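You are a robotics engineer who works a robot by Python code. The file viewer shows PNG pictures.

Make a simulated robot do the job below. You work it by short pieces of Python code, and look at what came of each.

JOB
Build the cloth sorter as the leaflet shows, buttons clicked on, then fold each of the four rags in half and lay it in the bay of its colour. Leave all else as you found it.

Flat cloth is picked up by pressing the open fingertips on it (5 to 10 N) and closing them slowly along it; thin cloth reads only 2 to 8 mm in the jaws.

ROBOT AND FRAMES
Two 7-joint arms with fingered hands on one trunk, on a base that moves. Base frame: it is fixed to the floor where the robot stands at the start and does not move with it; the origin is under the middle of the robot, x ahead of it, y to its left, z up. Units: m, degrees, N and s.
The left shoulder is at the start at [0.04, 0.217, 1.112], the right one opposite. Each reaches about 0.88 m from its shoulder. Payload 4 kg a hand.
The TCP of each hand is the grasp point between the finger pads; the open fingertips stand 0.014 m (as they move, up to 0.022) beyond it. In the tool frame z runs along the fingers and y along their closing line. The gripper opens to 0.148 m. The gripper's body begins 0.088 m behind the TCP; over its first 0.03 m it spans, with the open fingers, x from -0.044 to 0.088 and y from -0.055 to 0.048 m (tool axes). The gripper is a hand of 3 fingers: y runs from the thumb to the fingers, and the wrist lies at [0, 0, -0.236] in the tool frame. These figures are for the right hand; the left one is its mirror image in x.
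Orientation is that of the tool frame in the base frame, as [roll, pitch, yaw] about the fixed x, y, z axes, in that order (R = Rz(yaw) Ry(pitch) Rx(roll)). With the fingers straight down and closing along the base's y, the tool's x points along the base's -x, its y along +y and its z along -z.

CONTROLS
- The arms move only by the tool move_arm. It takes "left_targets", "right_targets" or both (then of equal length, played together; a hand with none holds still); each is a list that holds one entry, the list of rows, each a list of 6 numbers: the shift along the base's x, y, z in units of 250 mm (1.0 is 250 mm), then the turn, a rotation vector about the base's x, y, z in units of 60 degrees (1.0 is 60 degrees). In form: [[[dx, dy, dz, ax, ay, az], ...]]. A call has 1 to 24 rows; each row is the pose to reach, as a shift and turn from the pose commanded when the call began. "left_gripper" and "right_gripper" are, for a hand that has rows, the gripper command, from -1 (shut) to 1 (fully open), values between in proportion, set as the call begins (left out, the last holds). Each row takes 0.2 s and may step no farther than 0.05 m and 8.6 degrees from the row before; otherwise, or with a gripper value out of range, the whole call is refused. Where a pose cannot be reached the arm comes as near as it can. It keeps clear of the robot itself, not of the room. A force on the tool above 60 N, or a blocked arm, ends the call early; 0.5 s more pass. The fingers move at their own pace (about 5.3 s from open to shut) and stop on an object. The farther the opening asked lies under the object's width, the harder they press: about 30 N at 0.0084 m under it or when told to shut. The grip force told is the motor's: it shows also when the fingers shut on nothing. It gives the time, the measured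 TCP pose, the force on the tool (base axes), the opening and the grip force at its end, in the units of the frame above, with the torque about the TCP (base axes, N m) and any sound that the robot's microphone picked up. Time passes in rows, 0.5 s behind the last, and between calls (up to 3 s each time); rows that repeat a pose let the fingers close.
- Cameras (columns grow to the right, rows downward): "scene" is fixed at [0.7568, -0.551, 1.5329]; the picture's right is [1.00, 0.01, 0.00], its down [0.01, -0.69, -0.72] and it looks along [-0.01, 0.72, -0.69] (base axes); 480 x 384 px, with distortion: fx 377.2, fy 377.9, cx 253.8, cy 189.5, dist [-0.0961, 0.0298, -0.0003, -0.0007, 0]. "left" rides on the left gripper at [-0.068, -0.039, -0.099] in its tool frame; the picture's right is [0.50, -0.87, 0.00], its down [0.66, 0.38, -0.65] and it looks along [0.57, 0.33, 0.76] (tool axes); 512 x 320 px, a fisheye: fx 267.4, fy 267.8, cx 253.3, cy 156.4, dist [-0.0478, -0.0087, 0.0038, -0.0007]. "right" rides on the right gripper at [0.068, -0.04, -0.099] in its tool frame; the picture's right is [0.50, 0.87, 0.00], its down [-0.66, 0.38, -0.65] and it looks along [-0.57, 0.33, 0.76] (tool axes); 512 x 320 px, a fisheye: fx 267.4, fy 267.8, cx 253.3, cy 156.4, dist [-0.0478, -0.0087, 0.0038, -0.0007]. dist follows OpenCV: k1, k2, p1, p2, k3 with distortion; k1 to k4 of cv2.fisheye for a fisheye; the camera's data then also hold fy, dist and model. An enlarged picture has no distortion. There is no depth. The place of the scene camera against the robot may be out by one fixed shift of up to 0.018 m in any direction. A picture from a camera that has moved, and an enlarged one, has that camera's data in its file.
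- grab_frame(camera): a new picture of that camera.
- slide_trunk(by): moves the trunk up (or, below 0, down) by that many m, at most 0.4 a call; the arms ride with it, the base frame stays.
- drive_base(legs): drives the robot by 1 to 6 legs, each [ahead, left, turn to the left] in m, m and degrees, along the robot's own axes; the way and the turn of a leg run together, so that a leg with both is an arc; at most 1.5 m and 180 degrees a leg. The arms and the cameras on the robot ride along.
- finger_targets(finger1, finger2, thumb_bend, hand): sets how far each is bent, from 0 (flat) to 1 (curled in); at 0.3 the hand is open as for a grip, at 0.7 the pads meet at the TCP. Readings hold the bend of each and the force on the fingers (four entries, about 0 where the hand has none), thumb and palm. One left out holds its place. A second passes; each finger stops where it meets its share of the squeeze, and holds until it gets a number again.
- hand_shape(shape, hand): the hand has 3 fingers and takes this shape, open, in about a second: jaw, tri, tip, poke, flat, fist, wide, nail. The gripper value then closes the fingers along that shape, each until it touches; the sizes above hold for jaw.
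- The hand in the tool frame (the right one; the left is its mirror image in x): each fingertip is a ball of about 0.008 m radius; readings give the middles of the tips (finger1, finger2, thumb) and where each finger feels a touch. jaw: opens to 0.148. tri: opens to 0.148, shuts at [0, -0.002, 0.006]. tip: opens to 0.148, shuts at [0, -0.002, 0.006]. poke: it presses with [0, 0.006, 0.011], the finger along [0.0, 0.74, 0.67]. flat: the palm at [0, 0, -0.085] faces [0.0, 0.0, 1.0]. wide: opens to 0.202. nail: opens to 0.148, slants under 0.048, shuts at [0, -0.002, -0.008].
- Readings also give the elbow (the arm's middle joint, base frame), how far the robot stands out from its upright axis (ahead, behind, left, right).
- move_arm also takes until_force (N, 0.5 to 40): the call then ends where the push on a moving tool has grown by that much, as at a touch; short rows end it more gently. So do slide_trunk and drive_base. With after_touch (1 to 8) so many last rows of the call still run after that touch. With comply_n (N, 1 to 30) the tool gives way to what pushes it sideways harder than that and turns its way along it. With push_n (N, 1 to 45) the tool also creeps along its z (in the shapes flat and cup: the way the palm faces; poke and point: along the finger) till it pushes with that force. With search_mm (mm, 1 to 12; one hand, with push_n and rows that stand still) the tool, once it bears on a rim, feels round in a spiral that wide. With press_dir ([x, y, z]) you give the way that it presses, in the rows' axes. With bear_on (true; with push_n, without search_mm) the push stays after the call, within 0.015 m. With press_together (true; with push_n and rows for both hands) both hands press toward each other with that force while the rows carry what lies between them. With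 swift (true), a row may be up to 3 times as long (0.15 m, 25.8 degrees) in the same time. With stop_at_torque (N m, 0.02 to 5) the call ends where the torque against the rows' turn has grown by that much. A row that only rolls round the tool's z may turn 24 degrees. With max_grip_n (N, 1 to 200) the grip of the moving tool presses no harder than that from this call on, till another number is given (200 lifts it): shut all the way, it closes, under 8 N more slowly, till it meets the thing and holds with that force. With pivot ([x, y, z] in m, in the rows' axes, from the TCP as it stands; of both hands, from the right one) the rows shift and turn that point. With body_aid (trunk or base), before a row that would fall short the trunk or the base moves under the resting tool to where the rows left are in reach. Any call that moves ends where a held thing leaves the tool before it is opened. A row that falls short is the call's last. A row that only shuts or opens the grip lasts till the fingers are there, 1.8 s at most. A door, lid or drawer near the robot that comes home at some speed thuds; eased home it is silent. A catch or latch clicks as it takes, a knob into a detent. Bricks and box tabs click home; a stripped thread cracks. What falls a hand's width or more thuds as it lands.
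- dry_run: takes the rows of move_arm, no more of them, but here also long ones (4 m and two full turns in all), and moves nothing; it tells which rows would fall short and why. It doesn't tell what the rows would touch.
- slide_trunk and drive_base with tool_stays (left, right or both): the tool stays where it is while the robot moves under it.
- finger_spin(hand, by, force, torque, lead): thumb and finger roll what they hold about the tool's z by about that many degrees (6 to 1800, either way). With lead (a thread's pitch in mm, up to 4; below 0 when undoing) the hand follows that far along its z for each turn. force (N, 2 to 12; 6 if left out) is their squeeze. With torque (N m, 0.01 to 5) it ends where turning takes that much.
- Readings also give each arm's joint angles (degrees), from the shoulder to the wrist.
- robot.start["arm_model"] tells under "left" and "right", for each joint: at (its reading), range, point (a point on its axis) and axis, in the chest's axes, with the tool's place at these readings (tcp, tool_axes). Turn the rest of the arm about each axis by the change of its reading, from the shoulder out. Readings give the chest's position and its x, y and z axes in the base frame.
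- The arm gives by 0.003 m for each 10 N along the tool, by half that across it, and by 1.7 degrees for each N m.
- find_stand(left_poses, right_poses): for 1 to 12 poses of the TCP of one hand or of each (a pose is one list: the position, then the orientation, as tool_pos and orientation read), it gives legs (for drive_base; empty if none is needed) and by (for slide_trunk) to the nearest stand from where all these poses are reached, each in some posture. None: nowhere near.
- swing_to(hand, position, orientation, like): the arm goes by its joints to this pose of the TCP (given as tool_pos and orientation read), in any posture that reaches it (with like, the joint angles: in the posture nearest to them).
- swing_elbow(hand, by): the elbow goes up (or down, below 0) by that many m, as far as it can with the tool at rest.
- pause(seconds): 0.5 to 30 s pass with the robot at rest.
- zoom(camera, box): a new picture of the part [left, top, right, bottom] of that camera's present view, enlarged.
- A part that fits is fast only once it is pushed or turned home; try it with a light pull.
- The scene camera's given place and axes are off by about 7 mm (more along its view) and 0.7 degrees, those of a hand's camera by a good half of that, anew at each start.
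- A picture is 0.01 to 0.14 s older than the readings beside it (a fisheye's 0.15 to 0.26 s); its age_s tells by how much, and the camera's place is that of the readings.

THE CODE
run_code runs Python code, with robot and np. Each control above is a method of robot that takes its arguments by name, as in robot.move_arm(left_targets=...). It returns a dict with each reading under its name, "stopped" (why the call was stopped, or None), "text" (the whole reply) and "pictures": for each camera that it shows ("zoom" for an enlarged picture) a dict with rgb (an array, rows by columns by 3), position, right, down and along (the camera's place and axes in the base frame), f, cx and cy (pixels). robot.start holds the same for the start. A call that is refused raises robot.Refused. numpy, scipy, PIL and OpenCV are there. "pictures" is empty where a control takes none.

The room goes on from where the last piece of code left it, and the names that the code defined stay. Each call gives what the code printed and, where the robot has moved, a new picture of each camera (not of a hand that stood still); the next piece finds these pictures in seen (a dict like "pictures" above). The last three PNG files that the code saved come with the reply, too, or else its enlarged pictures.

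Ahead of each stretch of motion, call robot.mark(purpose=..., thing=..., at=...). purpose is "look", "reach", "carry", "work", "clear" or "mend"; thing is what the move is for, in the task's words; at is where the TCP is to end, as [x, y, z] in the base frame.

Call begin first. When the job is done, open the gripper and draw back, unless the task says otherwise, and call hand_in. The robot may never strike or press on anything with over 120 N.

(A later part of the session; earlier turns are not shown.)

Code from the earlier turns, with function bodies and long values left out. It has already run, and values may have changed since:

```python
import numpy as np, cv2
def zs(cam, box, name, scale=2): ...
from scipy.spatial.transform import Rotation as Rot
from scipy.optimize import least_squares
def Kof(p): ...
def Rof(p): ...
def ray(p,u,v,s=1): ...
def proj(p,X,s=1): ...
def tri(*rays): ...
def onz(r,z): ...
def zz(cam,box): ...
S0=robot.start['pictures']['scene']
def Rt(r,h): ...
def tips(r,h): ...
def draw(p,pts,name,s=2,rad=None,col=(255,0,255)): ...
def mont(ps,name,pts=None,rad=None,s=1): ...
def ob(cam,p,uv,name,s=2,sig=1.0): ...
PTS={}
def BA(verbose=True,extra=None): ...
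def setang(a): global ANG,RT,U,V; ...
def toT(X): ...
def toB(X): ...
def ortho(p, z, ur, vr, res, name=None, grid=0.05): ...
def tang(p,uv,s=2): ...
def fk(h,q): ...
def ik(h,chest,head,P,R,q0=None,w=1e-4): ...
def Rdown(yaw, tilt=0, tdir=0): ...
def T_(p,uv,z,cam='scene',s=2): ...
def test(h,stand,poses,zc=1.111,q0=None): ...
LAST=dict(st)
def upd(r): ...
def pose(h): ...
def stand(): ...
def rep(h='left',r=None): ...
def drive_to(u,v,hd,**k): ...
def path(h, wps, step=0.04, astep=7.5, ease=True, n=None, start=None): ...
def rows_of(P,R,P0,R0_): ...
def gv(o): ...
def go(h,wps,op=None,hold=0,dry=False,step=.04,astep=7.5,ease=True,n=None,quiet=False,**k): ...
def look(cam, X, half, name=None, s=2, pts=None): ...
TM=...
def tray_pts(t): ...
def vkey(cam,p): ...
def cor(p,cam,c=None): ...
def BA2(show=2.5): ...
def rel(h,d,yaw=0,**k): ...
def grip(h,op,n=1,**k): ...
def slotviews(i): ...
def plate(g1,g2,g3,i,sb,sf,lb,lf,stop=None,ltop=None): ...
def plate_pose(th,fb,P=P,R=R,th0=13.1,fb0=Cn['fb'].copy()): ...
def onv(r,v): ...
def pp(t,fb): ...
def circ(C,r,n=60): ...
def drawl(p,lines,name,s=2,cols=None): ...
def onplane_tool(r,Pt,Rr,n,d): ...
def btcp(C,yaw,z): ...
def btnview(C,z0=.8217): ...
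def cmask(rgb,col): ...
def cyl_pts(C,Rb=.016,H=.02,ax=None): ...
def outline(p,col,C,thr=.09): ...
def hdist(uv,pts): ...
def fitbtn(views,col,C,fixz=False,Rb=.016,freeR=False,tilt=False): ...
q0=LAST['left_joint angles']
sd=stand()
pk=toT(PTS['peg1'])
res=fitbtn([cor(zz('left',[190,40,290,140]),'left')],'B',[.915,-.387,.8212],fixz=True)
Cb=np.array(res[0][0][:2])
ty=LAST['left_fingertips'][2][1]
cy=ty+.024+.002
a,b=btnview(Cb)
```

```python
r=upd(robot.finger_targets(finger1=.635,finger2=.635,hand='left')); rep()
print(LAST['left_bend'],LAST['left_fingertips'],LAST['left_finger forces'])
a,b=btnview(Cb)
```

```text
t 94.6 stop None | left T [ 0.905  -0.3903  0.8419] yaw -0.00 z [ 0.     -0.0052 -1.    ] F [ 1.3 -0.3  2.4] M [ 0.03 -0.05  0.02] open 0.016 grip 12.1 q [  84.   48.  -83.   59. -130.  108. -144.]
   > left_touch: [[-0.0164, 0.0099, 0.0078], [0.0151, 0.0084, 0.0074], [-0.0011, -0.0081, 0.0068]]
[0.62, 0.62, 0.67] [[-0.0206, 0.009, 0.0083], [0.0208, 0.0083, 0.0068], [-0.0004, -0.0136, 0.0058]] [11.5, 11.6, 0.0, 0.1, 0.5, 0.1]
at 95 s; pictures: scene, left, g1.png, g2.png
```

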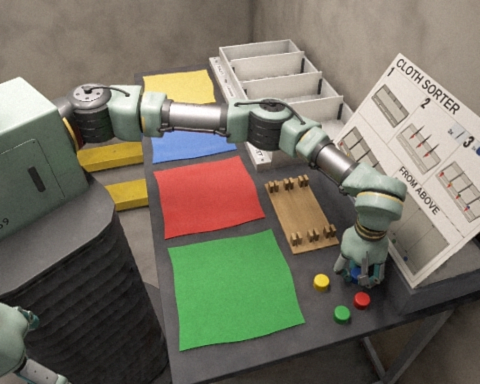

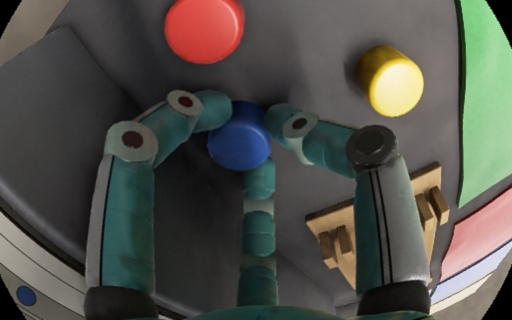

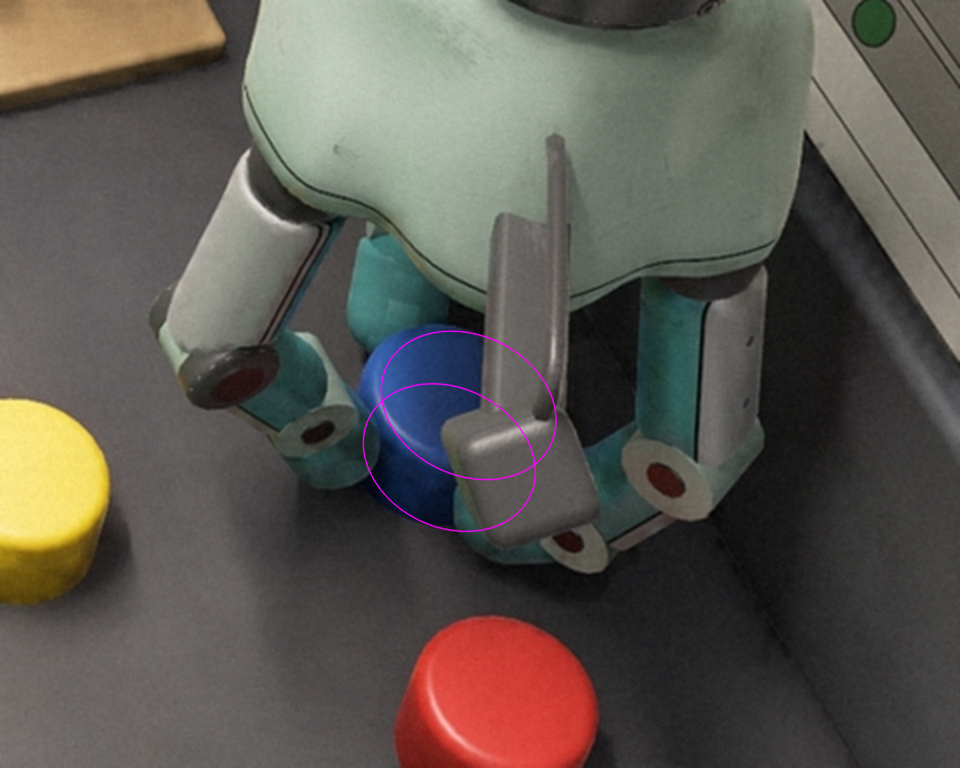

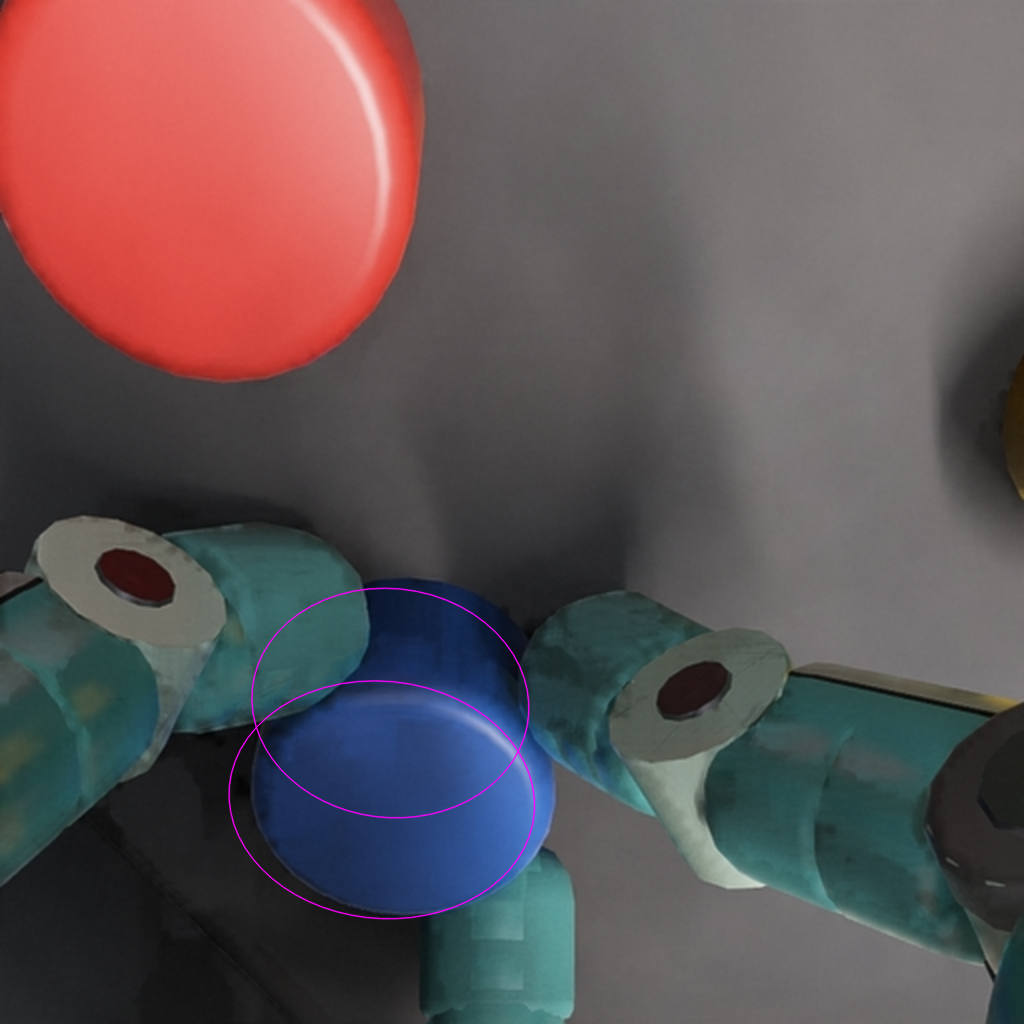

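```python
pk=toT(PTS['peg1'])
robot.mark(purpose='carry',thing='blue button',at=toB([pk[0]-.009,pk[1],.871]).tolist())
W=[([.902,-.39,.875],Rdown(0)),([.875,-.33,.925],Rdown(0)),([.82,0,.945],Rdown(0)),([pk[0]-.009,pk[1],.938],Rdown(0))]
r=go('left',W,step=.045,hold=2)
print(LAST['left_bend'],LAST['left_fingertips'],LAST['left_finger forces'])
def pegview(i,box=[170,0,350,190]):
    X=PTS['peg%d'%i]; Ls=[circ(X,.003),circ([X[0],X[1],TM['zl']],.005)]
    a=look('scene',toT(X)+[0,0,.03],32); drawl(cor(a,'scene'),Ls,'g1.png')
    b=zz('left',box); drawl(cor(b,'left'),Ls,'g2.png'); return a,b
a,b=pegview(1)
```

```text
t 98.4 stop None | left T [0.8094 0.144  0.9373] yaw -0.10 z [ 0.      0.0087 -1.    ] F [-0.  -1.1 -0.4] M [ 0.18 -0.01  0.  ] open 0.0164 grip 12.7 q [  69.  132.  -76.  111. -109.  101. -172.]
   > left_touch: [[-0.0158, 0.0094, 0.008], [0.0158, 0.0088, 0.0071], [0.0001, -0.0075, 0.0062]]
[0.62, 0.62, 0.67] [[-0.0208, 0.0093, 0.0068], [0.0208, 0.0083, 0.0068], [-0.0004, -0.0136, 0.0058]] [11.8, 12.0, 0.0, 0.0, 0.7, 0.0]
at 98 s; pictures: scene, left, g1.png, g2.png
```

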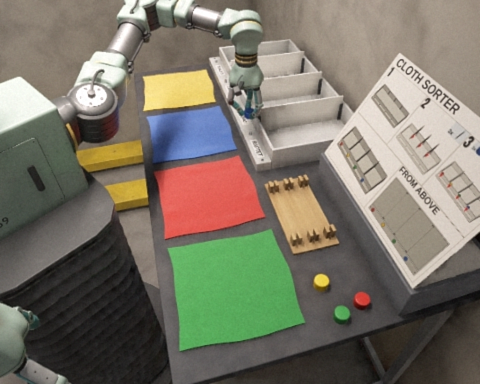

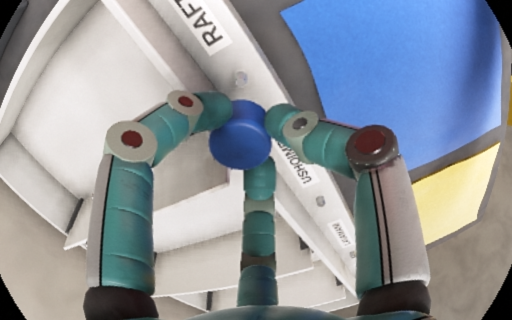

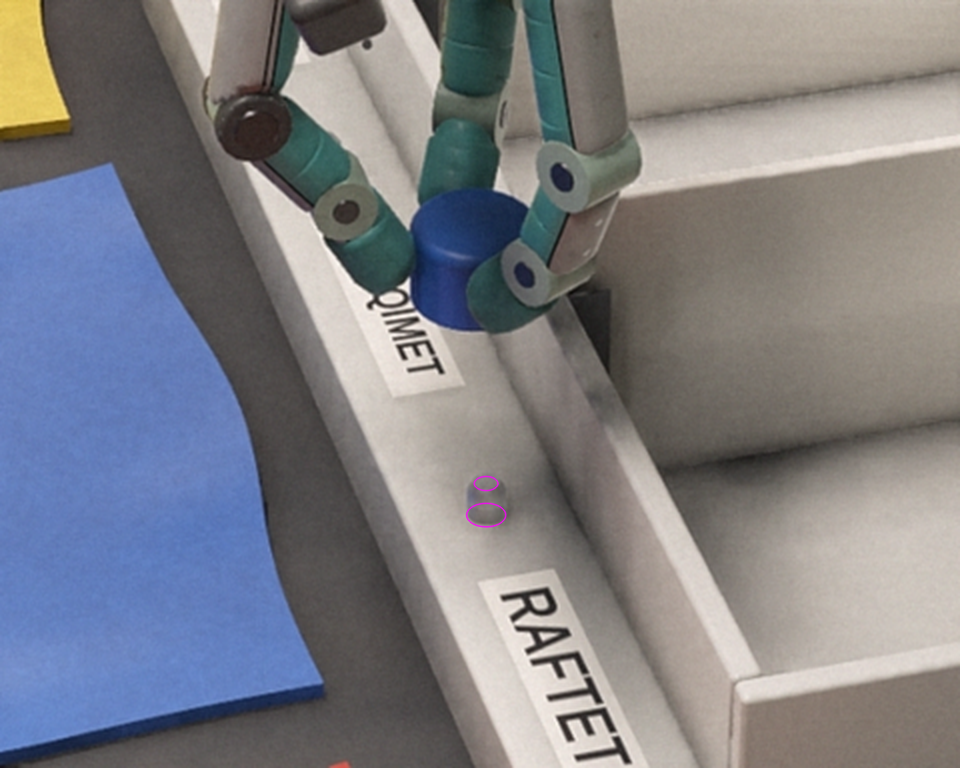

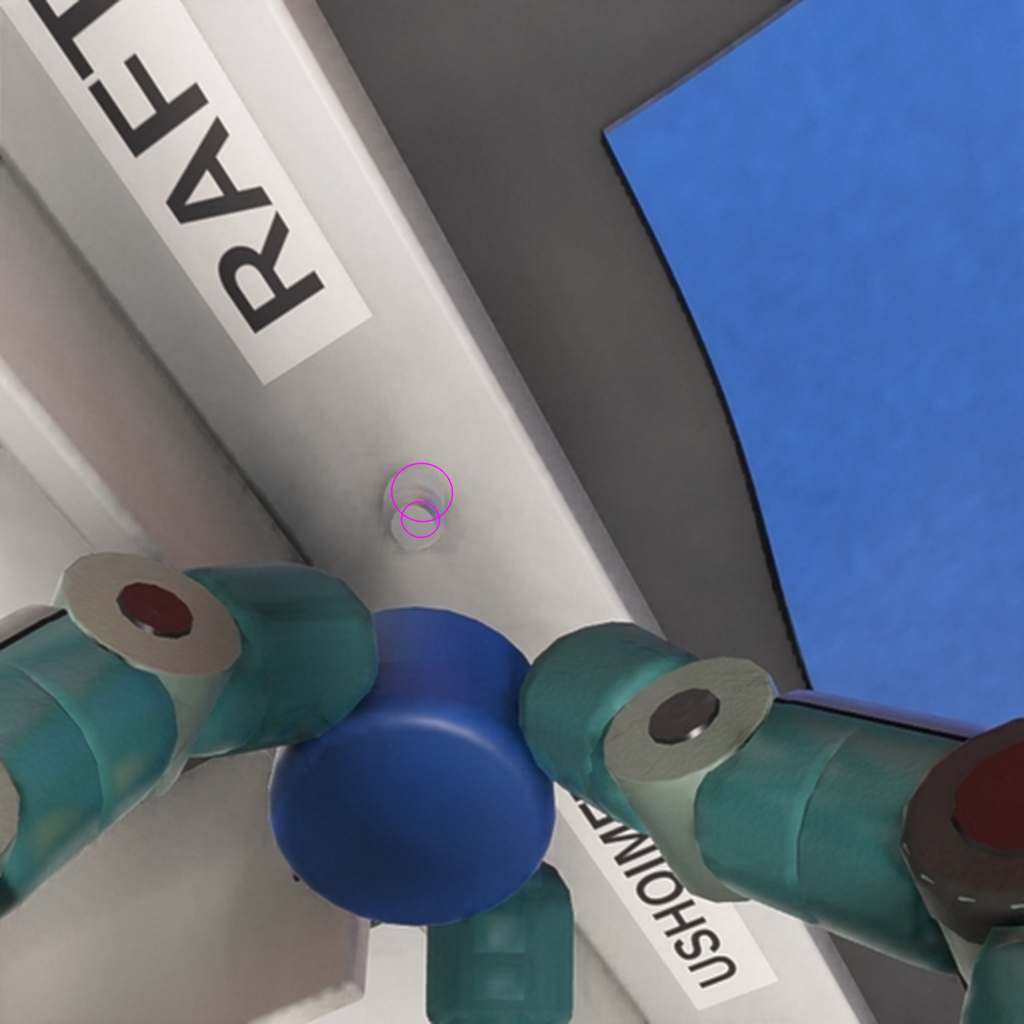

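```python
def fitheld(p,col,C):
    # fit only to outline points on the button's true silhouette (fingers hide parts)
    sc=cmask(p['rgb'],col); f=cv2.GaussianBlur(p['rgb'],(0,0),.7).astype(float)
    if col=='B': m=((f[...,2]-f[...,1])/(f.sum(2)+20)>.07)&(sc>.09)
    elif col=='G': m=(f[...,1]-f[...,2])/(f.sum(2)+20)>.11
    else: m=sc>.12
    m=cv2.morphologyEx(m.astype(np.uint8),cv2.MORPH_CLOSE,np.ones((5,5)))
    reg=np.zeros_like(m); cv2.fillConvexPoly(reg,cv2.convexHull(proj(p,cyl_pts(C,.0195,.024)-[0,0,.002]).astype(np.int32)),1); m&=reg
    cs,_=cv2.findContours(m,cv2.RETR_EXTERNAL,cv2.CHAIN_APPROX_NONE); c=max(cs,key=cv2.contourArea); o=c[::2,0].astype(float)
    keep=hdist(o,o)>-.9; o=o[keep]
    return o
def solve(views,col,C,fixz=True,Rb=.0158,tilt=False):
    outs=[(p,fitheld(p,col,C)) for p in views]; x0=np.r_[C,0,0]
    def f(x): return np.concatenate([hdist(proj(p,cyl_pts([x[0],x[1],C[2] if fixz else x[2]],Rb,.0202,x[3:5] if tilt else None)),o) for p,o in outs]+[(x-x0)*10])
    s=least_squares(f,x0,x_scale=.001,loss='cauchy'); return s.x,np.median(np.abs(s.fun))
P,R=pose('left'); C0=toT(P+R@[0,.009,.021]); print('expected',C0)
A=cor(a,'scene'); Bv=cor(b,'left')
print('hand',solve([Bv],'B',C0)); print('scene',solve([A],'B',C0)); print('both',solve([A,Bv],'B',C0,False,tilt=True))
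print('peg hand',toT(onz(ray(Bv,415,526,2),.8596)),toT(onz(ray(Bv,416,497,2),.8497)),'peg scene',toT(onz(ray(A,488,485,2),.8596)), toT(tri(ray(Bv,415,526,2),ray(A,488,485,2))[0]))
```

```text
expected [0.8184 0.1441 0.9163]
hand (array([0.8178, 0.1445, 0.9163, 0.    , 0.    ]), np.float64(1.0210710831361212))
scene (array([0.8167, 0.1455, 0.9163, 0.    , 0.    ]), np.float64(0.6494281615143507))
both (array([0.8167, 0.1444, 0.9176, 0.0623, 0.0302]), np.float64(0.6225594986598535))
peg hand [0.8204 0.1447 0.8596] [0.8203 0.1443 0.8497] peg scene [0.8194 0.1431 0.8596] [0.8204 0.1453 0.858 ]
at 98 s; pictures: none, as the robot has not moved
```

```python
P,R=pose('left'); P=toT(P); T0=P+[.0026,-.0003,0]
r=go('left',[([T0[0],T0[1],.905],Rdown(0)),([T0[0],T0[1],.889],Rdown(0))],step=.015)
robot.mark(purpose='work',thing='blue button onto its peg',at=toB([T0[0],T0[1],.871]).tolist())
r=go('left',[([T0[0],T0[1],.868],Rdown(0))],n=8,ease=False,until_force=5)
print(LAST['left_bend'],LAST['left_fingertips'],LAST['left_finger forces'])
a,b=pegview(1,[170,40,330,200])
```

```text
t 100.1 stop None | left T [0.8123 0.1438 0.8886] yaw -0.00 z [ 0.0035 -0.     -1.    ] F [-0.1 -0.4  0.1] M [ 0.06 -0.03  0.02] open 0.0164 grip 11.5 q [  74.  131.  -85.  111. -112.   95. -169.]
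   > left_touch: [[-0.0159, 0.0101, 0.0074], [0.0161, 0.0094, 0.008], [-0.0005, -0.0058, 0.0075]]
t 102.5 stop stopped in row 8 (left hand): the force on the tool changed by as much as was asked; the commanded pose now lies on the row's line, as far along as the tool got | left T [0.8103 0.1434 0.8716] yaw -0.00 z [-0.     -0.0017 -1.    ] F [-4.3 -2.6  0.8] M [0.03 0.05 0.  ] open 0.0178 grip 7.6 q [  75.  130.  -89.  112. -112.   92. -167.]
   > left_touch: [[-0.0157, 0.0119, 0.0074], [0.0146, 0.0129, 0.0067], -]
   > stopped in row 8 (left hand): the force on the tool changed by as much as was asked; the commanded pose now lies on the row's line, as far along as the tool got
[0.61, 0.61, 0.68] [[-0.0209, 0.0119, 0.0064], [0.0214, 0.0116, 0.0064], [0.0004, -0.0132, 0.0059]] [8.9, 6.4, 0.0, 0.0, 0.2, 0.1]
at 102 s; pictures: scene, left, g1.png, g2.png
```

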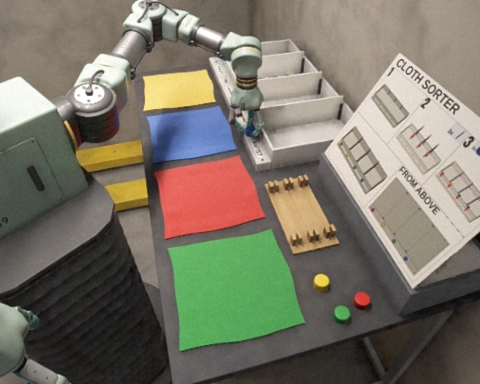

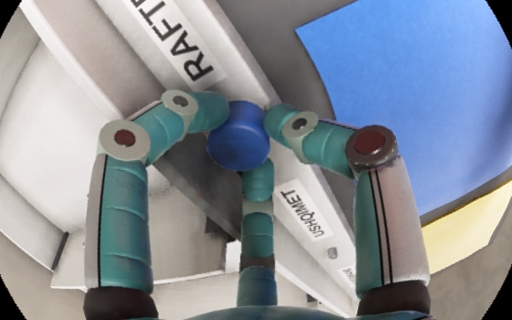

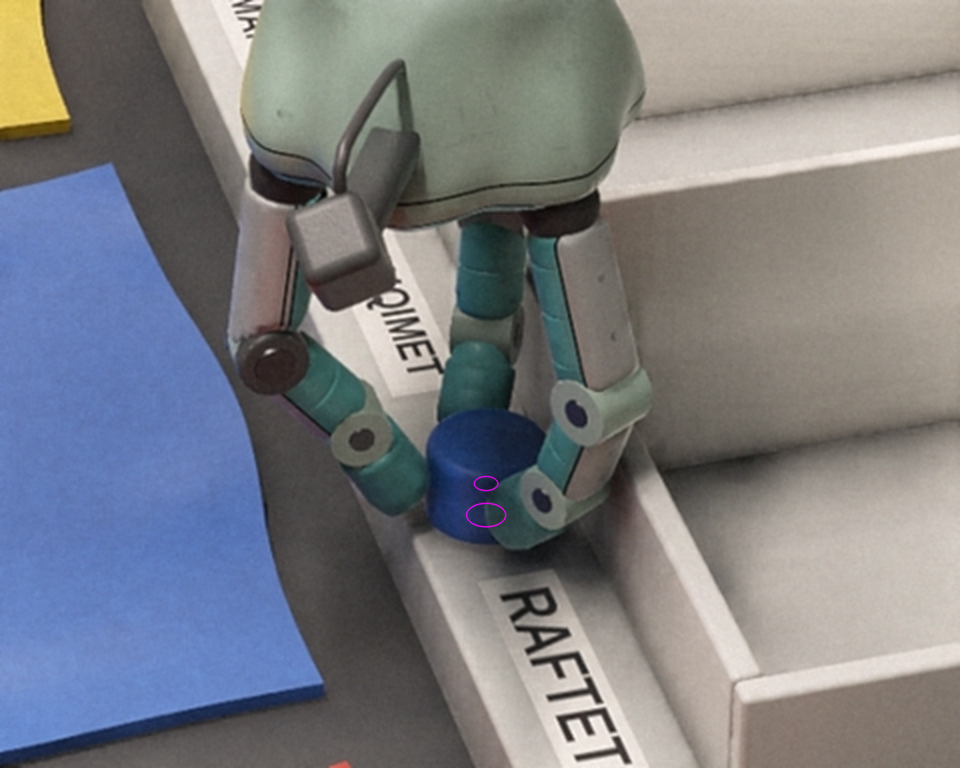

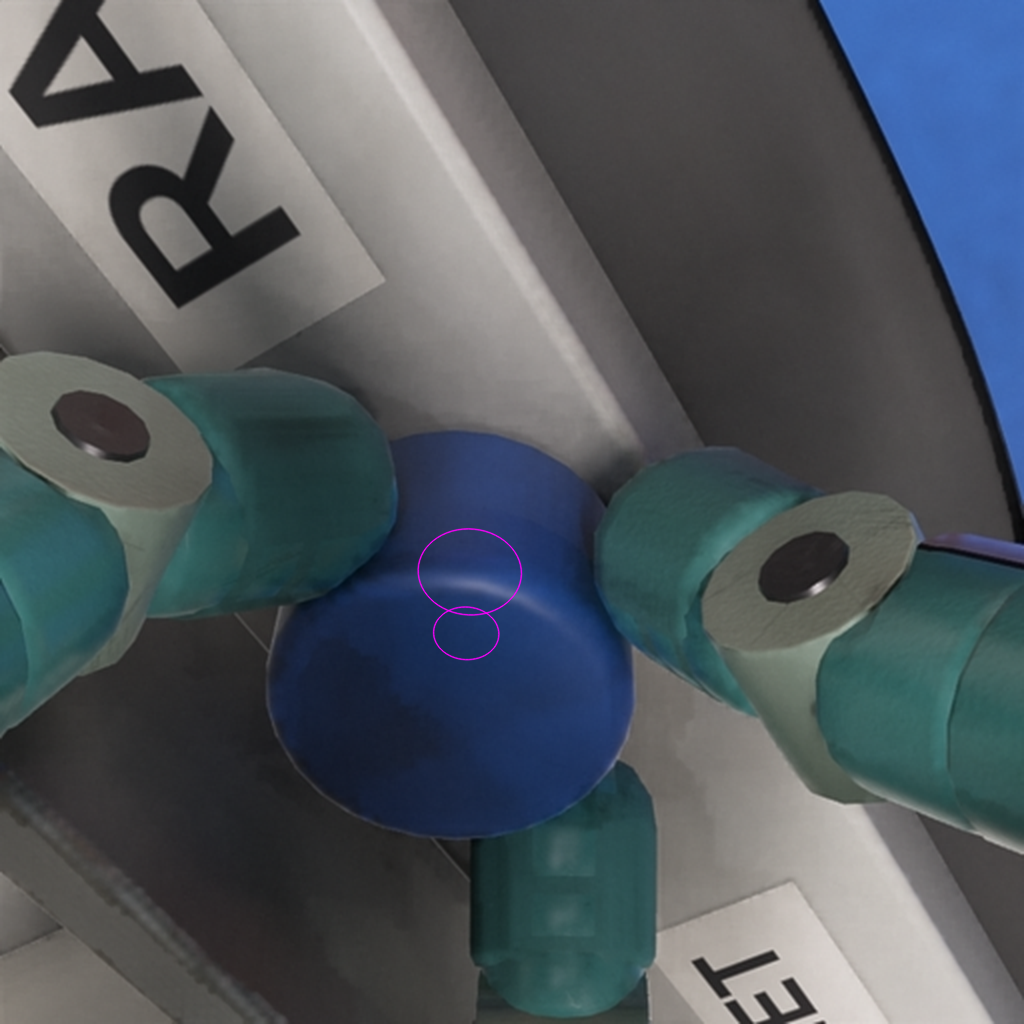

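```python
r=upd(robot.move_arm(left_targets=[[list(toB([-.001,0,0])/.25)+[0,0,0]]*8],push_n=15)); rep()
print(LAST['left_bend'],LAST['left_fingertips'],LAST['left_finger forces'],LAST.get('left_mean force')); print([l for l in r['text'].split('\n') if ':' not in l or 'sound' in l or 'micro' in l])
a,b=pegview(1,[170,40,330,200])
```

```text
t 104.6 stop stopped in row 8 (left hand): the held thing left the tool; the commanded pose is now the measured one | left T [0.8093 0.1459 0.8657] yaw 0.30 z [ 0.0035  0.0018 -1.    ] F [-3.   2.2  6. ] M [ 0.33  0.02 -0.04] open 0.0194 grip 10.5 q [  75.  130.  -90.  112. -112.   91. -166.]
   > left_touch: [[-0.0189, 0.012, 0.0039], [0.0145, 0.0086, 0.0114], -]
   > heard: snap
   > stopped in row 8 (left hand): the held thing left the tool; the commanded pose is now the measured one
[0.6, 0.63, 0.67] [[-0.0252, 0.0112, 0.0059], [0.0168, 0.0111, 0.0073], [0.0006, -0.0139, 0.0045]] [5.7, 15.3, 0.0, 0.0, 0.1, 0.1] [0.99, -1.89, 6.95]
[]
at 105 s; pictures: scene, left, g1.png, g2.png
```

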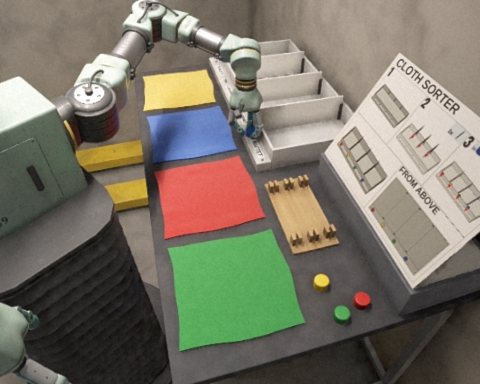

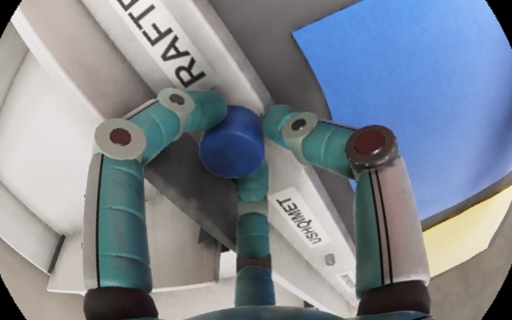

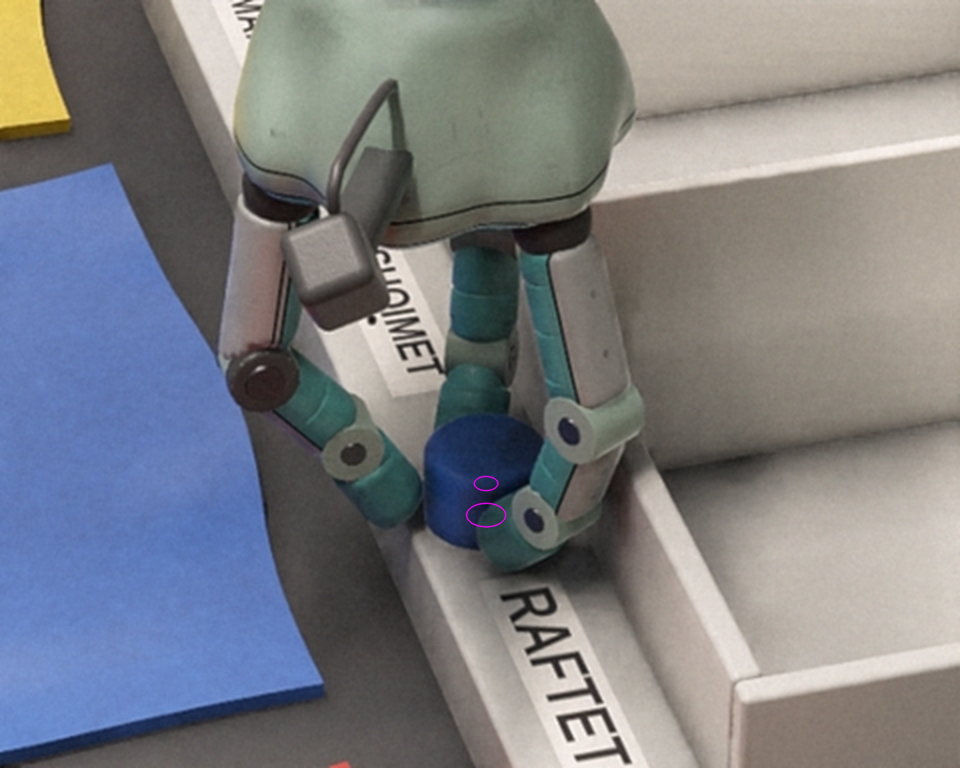

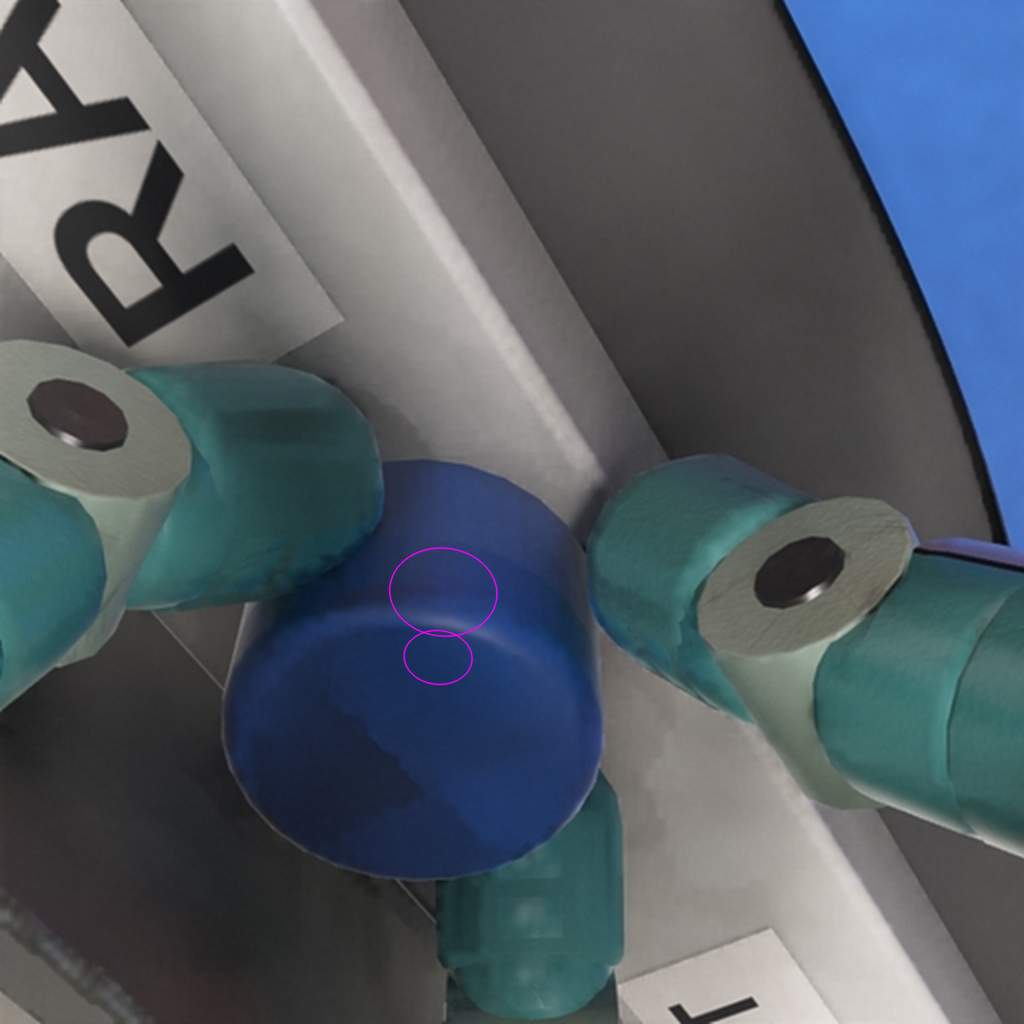

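```python
r=go('left',[([.8095,.1445,.8715],Rdown(0))],n=3,hold=2)
print(LAST['left_bend'],LAST['left_fingertips'],LAST['left_finger forces'],LAST.get('left_mean force'))
a,b=pegview(1,[170,40,330,200])
print(solve([cor(a,'scene'),cor(b,'left')],'B',[.82,.144,.8497],False))
```

```text
t 105.8 stop None | left T [0.81   0.145  0.8679] yaw -0.10 z [-0.0017  0.     -1.    ] F [-1.6  4.  -2.7] M [0.1  0.01 0.03] open 0.0214 grip 4.2 q [  75.  130.  -89.  112. -112.   91. -167.]
   > left_touch: [[-0.0181, 0.0131, 0.0055], [0.0131, 0.0111, 0.0066], -]
[0.6, 0.62, 0.67] [[-0.0241, 0.0148, 0.0039], [0.0175, 0.0112, 0.0074], [0.0006, -0.0139, 0.0045]] [2.1, 6.2, 0.0, 0.0, 0.2, 0.0] [-3.02, 3.02, -3.24]
(array([0.8193, 0.1421, 0.8522, 0.    , 0.    ]), np.float64(0.8132588693172806))
at 106 s; pictures: scene, g1.png, g2.png
```

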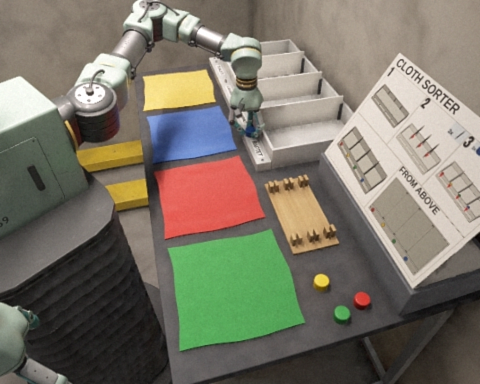

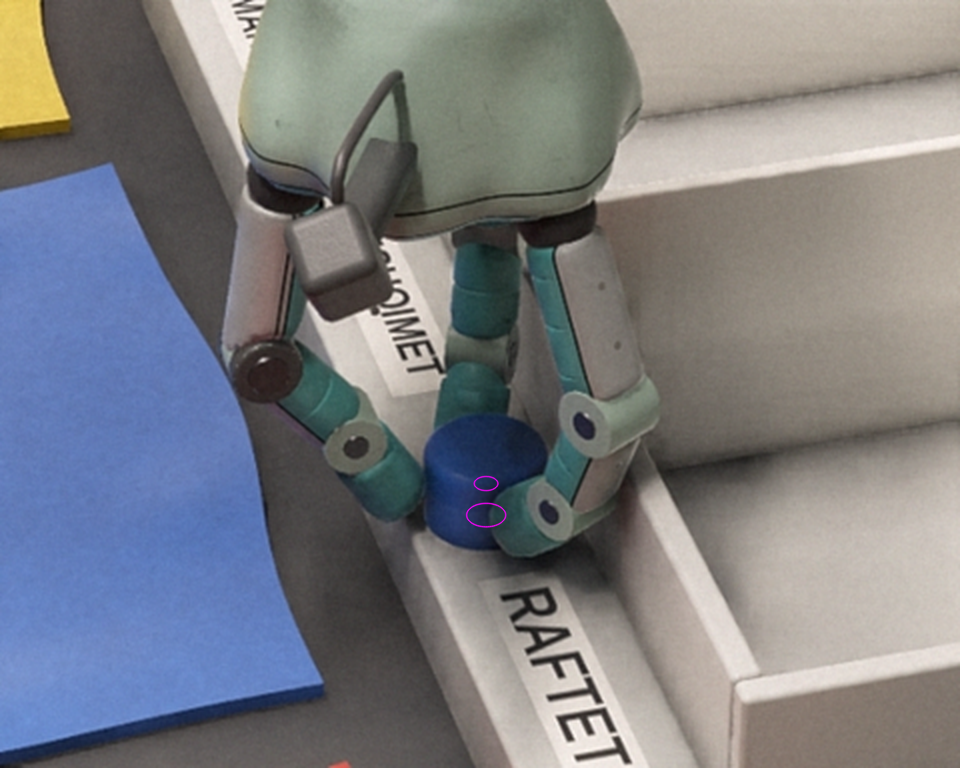

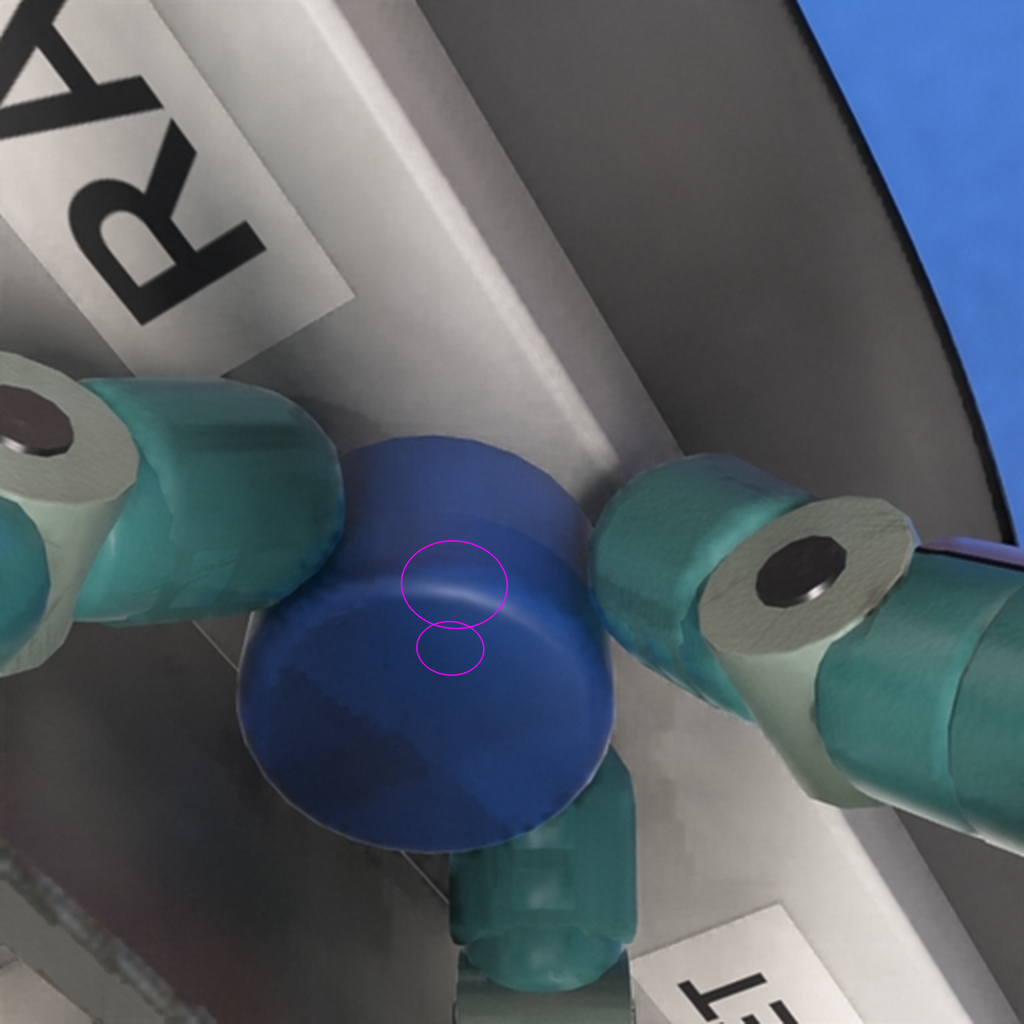

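```python
Cg=toT(PTS['bG'])[:2]+[.0003,-.0022]
def btcp(C,yaw,z,c=.012): return [C[0]-c*np.cos(np.radians(yaw)),C[1]-c*np.sin(np.radians(yaw)),z]
robot.mark(purpose='clear',thing='blue button',at=toB([.80,.143,.93]).tolist())
r=go('left',[([.806,.1435,.869],Rdown(0)),([.803,.1435,.872],Rdown(0)),([.802,.1435,.90],Rdown(0))],op=.05,n=None,step=.006,ease=False,quiet=True) if False else None
P0,R0_=pose('left'); Pz=toT(P0)
rows=[list((toB(np.array(x))-P0)/.25)+[0,0,0] for x in ([.8085,.144,.868],[.806,.1435,.869],[.803,.1435,.871],[.802,.1435,.88],[.801,.1435,.90])]
r=upd(robot.move_arm(left_targets=[rows],left_gripper=gv(.05))); rep()
robot.mark(purpose='reach',thing='green button',at=toB(btcp(Cg,255,.8405)).tolist())
W=[([.795,.11,.935],Rdown(25)),([.79,-.05,.95],Rdown(100)),([.80,-.22,.95],Rdown(170)),([.83,-.39,.93],Rdown(235)),(btcp(Cg,255,.885),Rdown(255))]
r=go('left',W,dry=True,astep=8.3)
if 'every row is in reach' in r['text']:
    r=go('left',W,astep=8.3)
    r=upd(robot.finger_targets(thumb_bend=.672,hand='left')); rep(); print(LAST['left_fingertips'])
    a,b=btnview(Cg); print(solve([cor(b,'left')],'G',[Cg[0],Cg[1],.8207]),Cg)
```

```text
t 107.5 stop None | left T [0.8016 0.1415 0.9019] yaw -0.30 z [-0.     -0.0035 -1.    ] F [ 0.   0.  -0.8] M [-0.01 -0.01 -0.01] open 0.0518 grip 0.0 q [  73.  132.  -83.  114. -110.   96. -169.]
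33 rows: left hand would fall short: row 17, 18, 19, 20, 21, 22, 23, 24 (row 17: joint 3, 7 at its end (1 is at the shoulder); short by 0.007 m and 124.0 degrees; another posture of the arm reaches the last pose; with body_aid the robot looks for a place from which the rows are in reach)
left fingertips at the last pose, as now bent (base frame): [[0.91, -0.211, 0.878], [0.968, -0.21, 0.878], [0.938, -0.16, 0.879]]
at 107 s; pictures: scene, left
```

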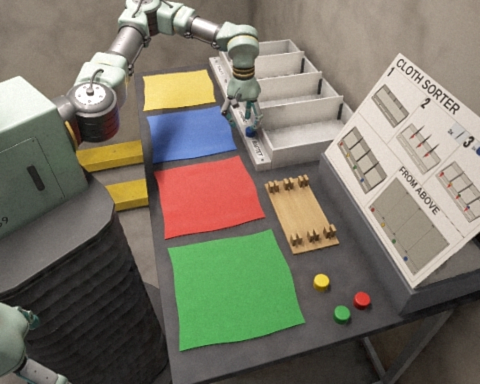

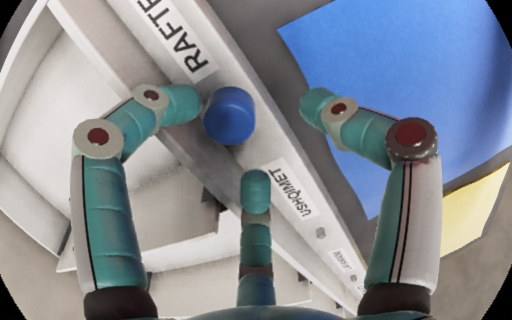

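```python
def rows_of(P,R,P0,R0_):
    rv=(R*Rot.from_matrix(R0_).inv()).as_rotvec()
    for i in range(1,len(rv)):
        n=np.linalg.norm(rv[i])
        if n>1e-6:
            alt=rv[i]*(1-2*np.pi/n)
            if np.linalg.norm(alt-rv[i-1])<np.linalg.norm(rv[i]-rv[i-1]): rv[i]=alt
    return np.c_[(P-P0)/.25,np.degrees(rv)/60].tolist()
r=go('left',W,dry=True,astep=8.3)
if 'every row is in reach' in r['text']:
    r=go('left',W,astep=8.3)
    r=upd(robot.finger_targets(thumb_bend=.672,hand='left')); rep(); print(LAST['left_fingertips'])
    a,b=btnview(Cg); print(solve([cor(b,'left')],'G',[Cg[0],Cg[1],.8207]),Cg)
```

```text
33 rows: every row is in reach
left fingertips at the last pose, as now bent (base frame): [[0.91, -0.211, 0.878], [0.968, -0.21, 0.878], [0.938, -0.16, 0.879]]
t 115.2 stop None | left T [ 0.8444 -0.4543  0.8846] yaw -105.00 z [-0.0042  0.0047 -1.    ] F [-0.  -0.1  0. ] M [0.   0.   0.01] open 0.0513 grip 0.1 q [  83.   39.  -73.   60. -144.  122.  112.]
t 116.0 stop None | left T [ 0.8443 -0.4544  0.8844] yaw -105.10 z [-0.0025  0.0043 -1.    ] F [-0.2  0.1  0. ] M [-0.02 -0.05  0.01] open 0.0263 grip 0.1 q [  83.   39.  -73.   60. -144.  122.  112.]
[[-0.0279, 0.0161, 0.0061], [0.0284, 0.0163, 0.0069], [0.0006, -0.0142, 0.006]]
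(array([ 0.8401, -0.4662,  0.8207,  0.    ,  0.    ]), np.float64(0.8386708415218891)) [ 0.8413 -0.465 ]
at 116 s; pictures: scene, left, g1.png, g2.png
```

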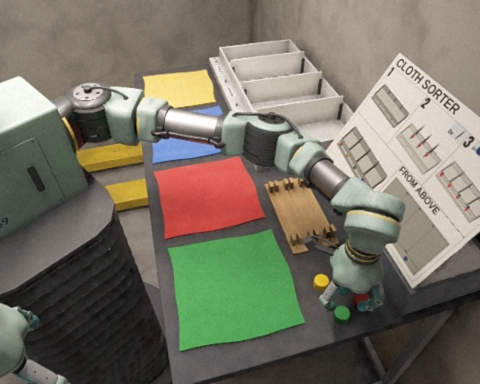

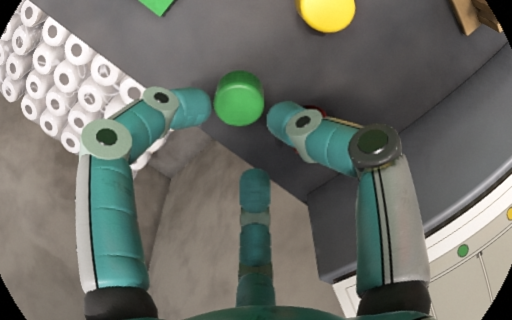

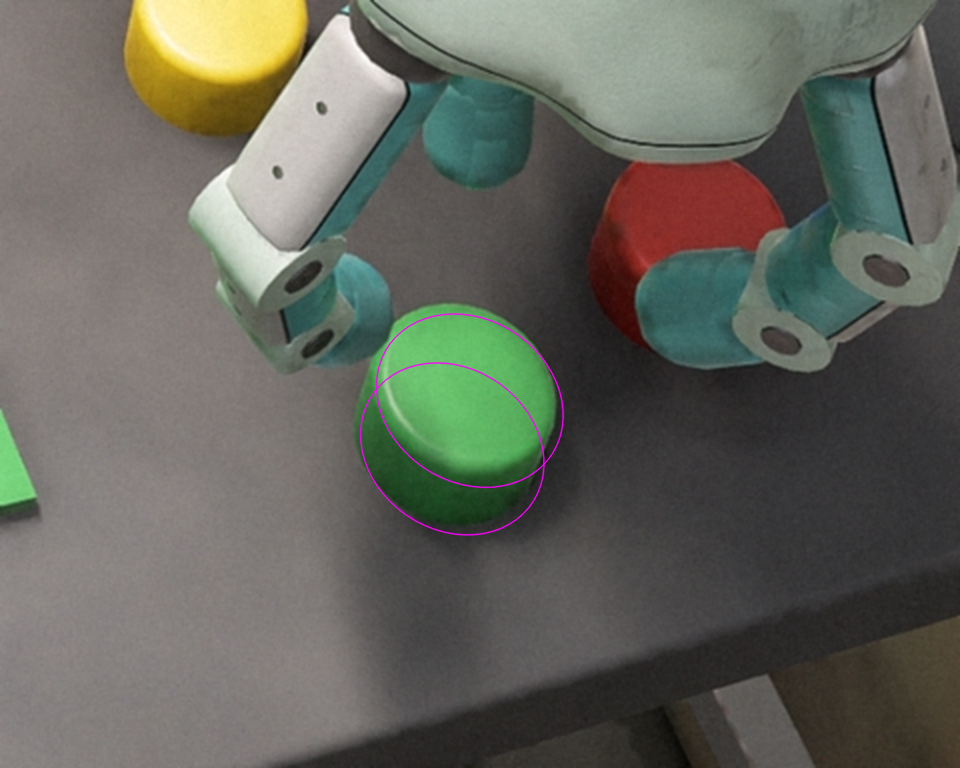

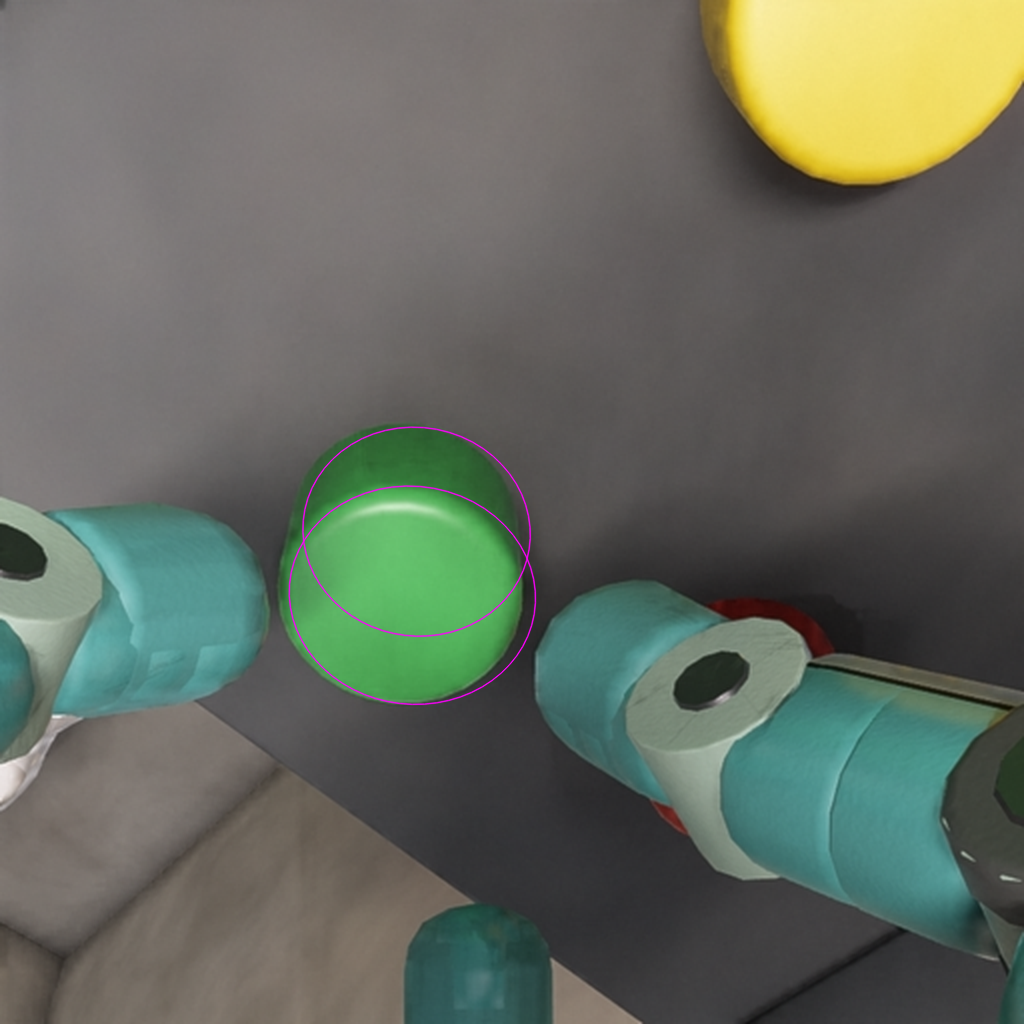

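```python
TL=6
def pickbtn(C,yaw):
    R=Rdown(yaw,TL,yaw)
    r=go('left',[(btcp(C,yaw,.864,.0127),R),(btcp(C,yaw,.8408,.0127),R)],step=.012,astep=3)
    if np.linalg.norm(LAST['left_ft_force'])>2.5: return False
    r=upd(robot.finger_targets(finger1=.64,finger2=.64,hand='left')); rep()
    print(LAST['left_bend'],LAST['left_fingertips'],LAST['left_finger forces']); return True
Cg=np.array([.8403,-.4662]); pickbtn(Cg,255)
a,b=btnview(Cg)
pk=toT(PTS['peg2'])
Wc=[(btcp(Cg,255,.875),Rdown(255,TL,255)),([.835,-.39,.925],Rdown(265,TL,265)),([.81,0,.95],Rdown(315,TL,315)),([pk[0]-.009,pk[1],.938],Rdown(360,TL,0))]
go('left',Wc+[([pk[0]-.009,pk[1],.868],None)],dry=True)
```

```text
t 117.9 stop None | left T [ 0.8438 -0.4538  0.841 ] yaw -104.70 z [-0.0278 -0.1061 -0.994 ] F [-0.2  0.3  0.3] M [-0.05 -0.03  0.02] open 0.0263 grip 0.1 q [  74.   42.  -65.   66. -141.  113.  118.]
t 119.0 stop None | left T [ 0.8432 -0.4543  0.8425] yaw -104.70 z [-0.0283 -0.1078 -0.9938] F [-0.5 -0.3  2.4] M [-0.05  0.04  0.  ] open 0.0164 grip 14.1 q [  74.   42.  -65.   66. -141.  113.  118.]
   > left_touch: [[-0.015, 0.0092, 0.0087], [0.016, 0.0083, 0.0075], [0.0016, -0.0084, 0.0073]]
[0.62, 0.61, 0.67] [[-0.0202, 0.0102, 0.0078], [0.021, 0.0091, 0.0079], [0.0006, -0.0142, 0.006]] [13.1, 12.8, 0.0, 0.1, 2.1, 0.1]
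26 rows: every row is in reach
left fingertips at the last pose, as now bent (base frame): [[0.703, 0.515, 0.859], [0.69, 0.554, 0.859], [0.674, 0.528, 0.859]]
at 119 s; pictures: scene, left, g1.png, g2.png
```

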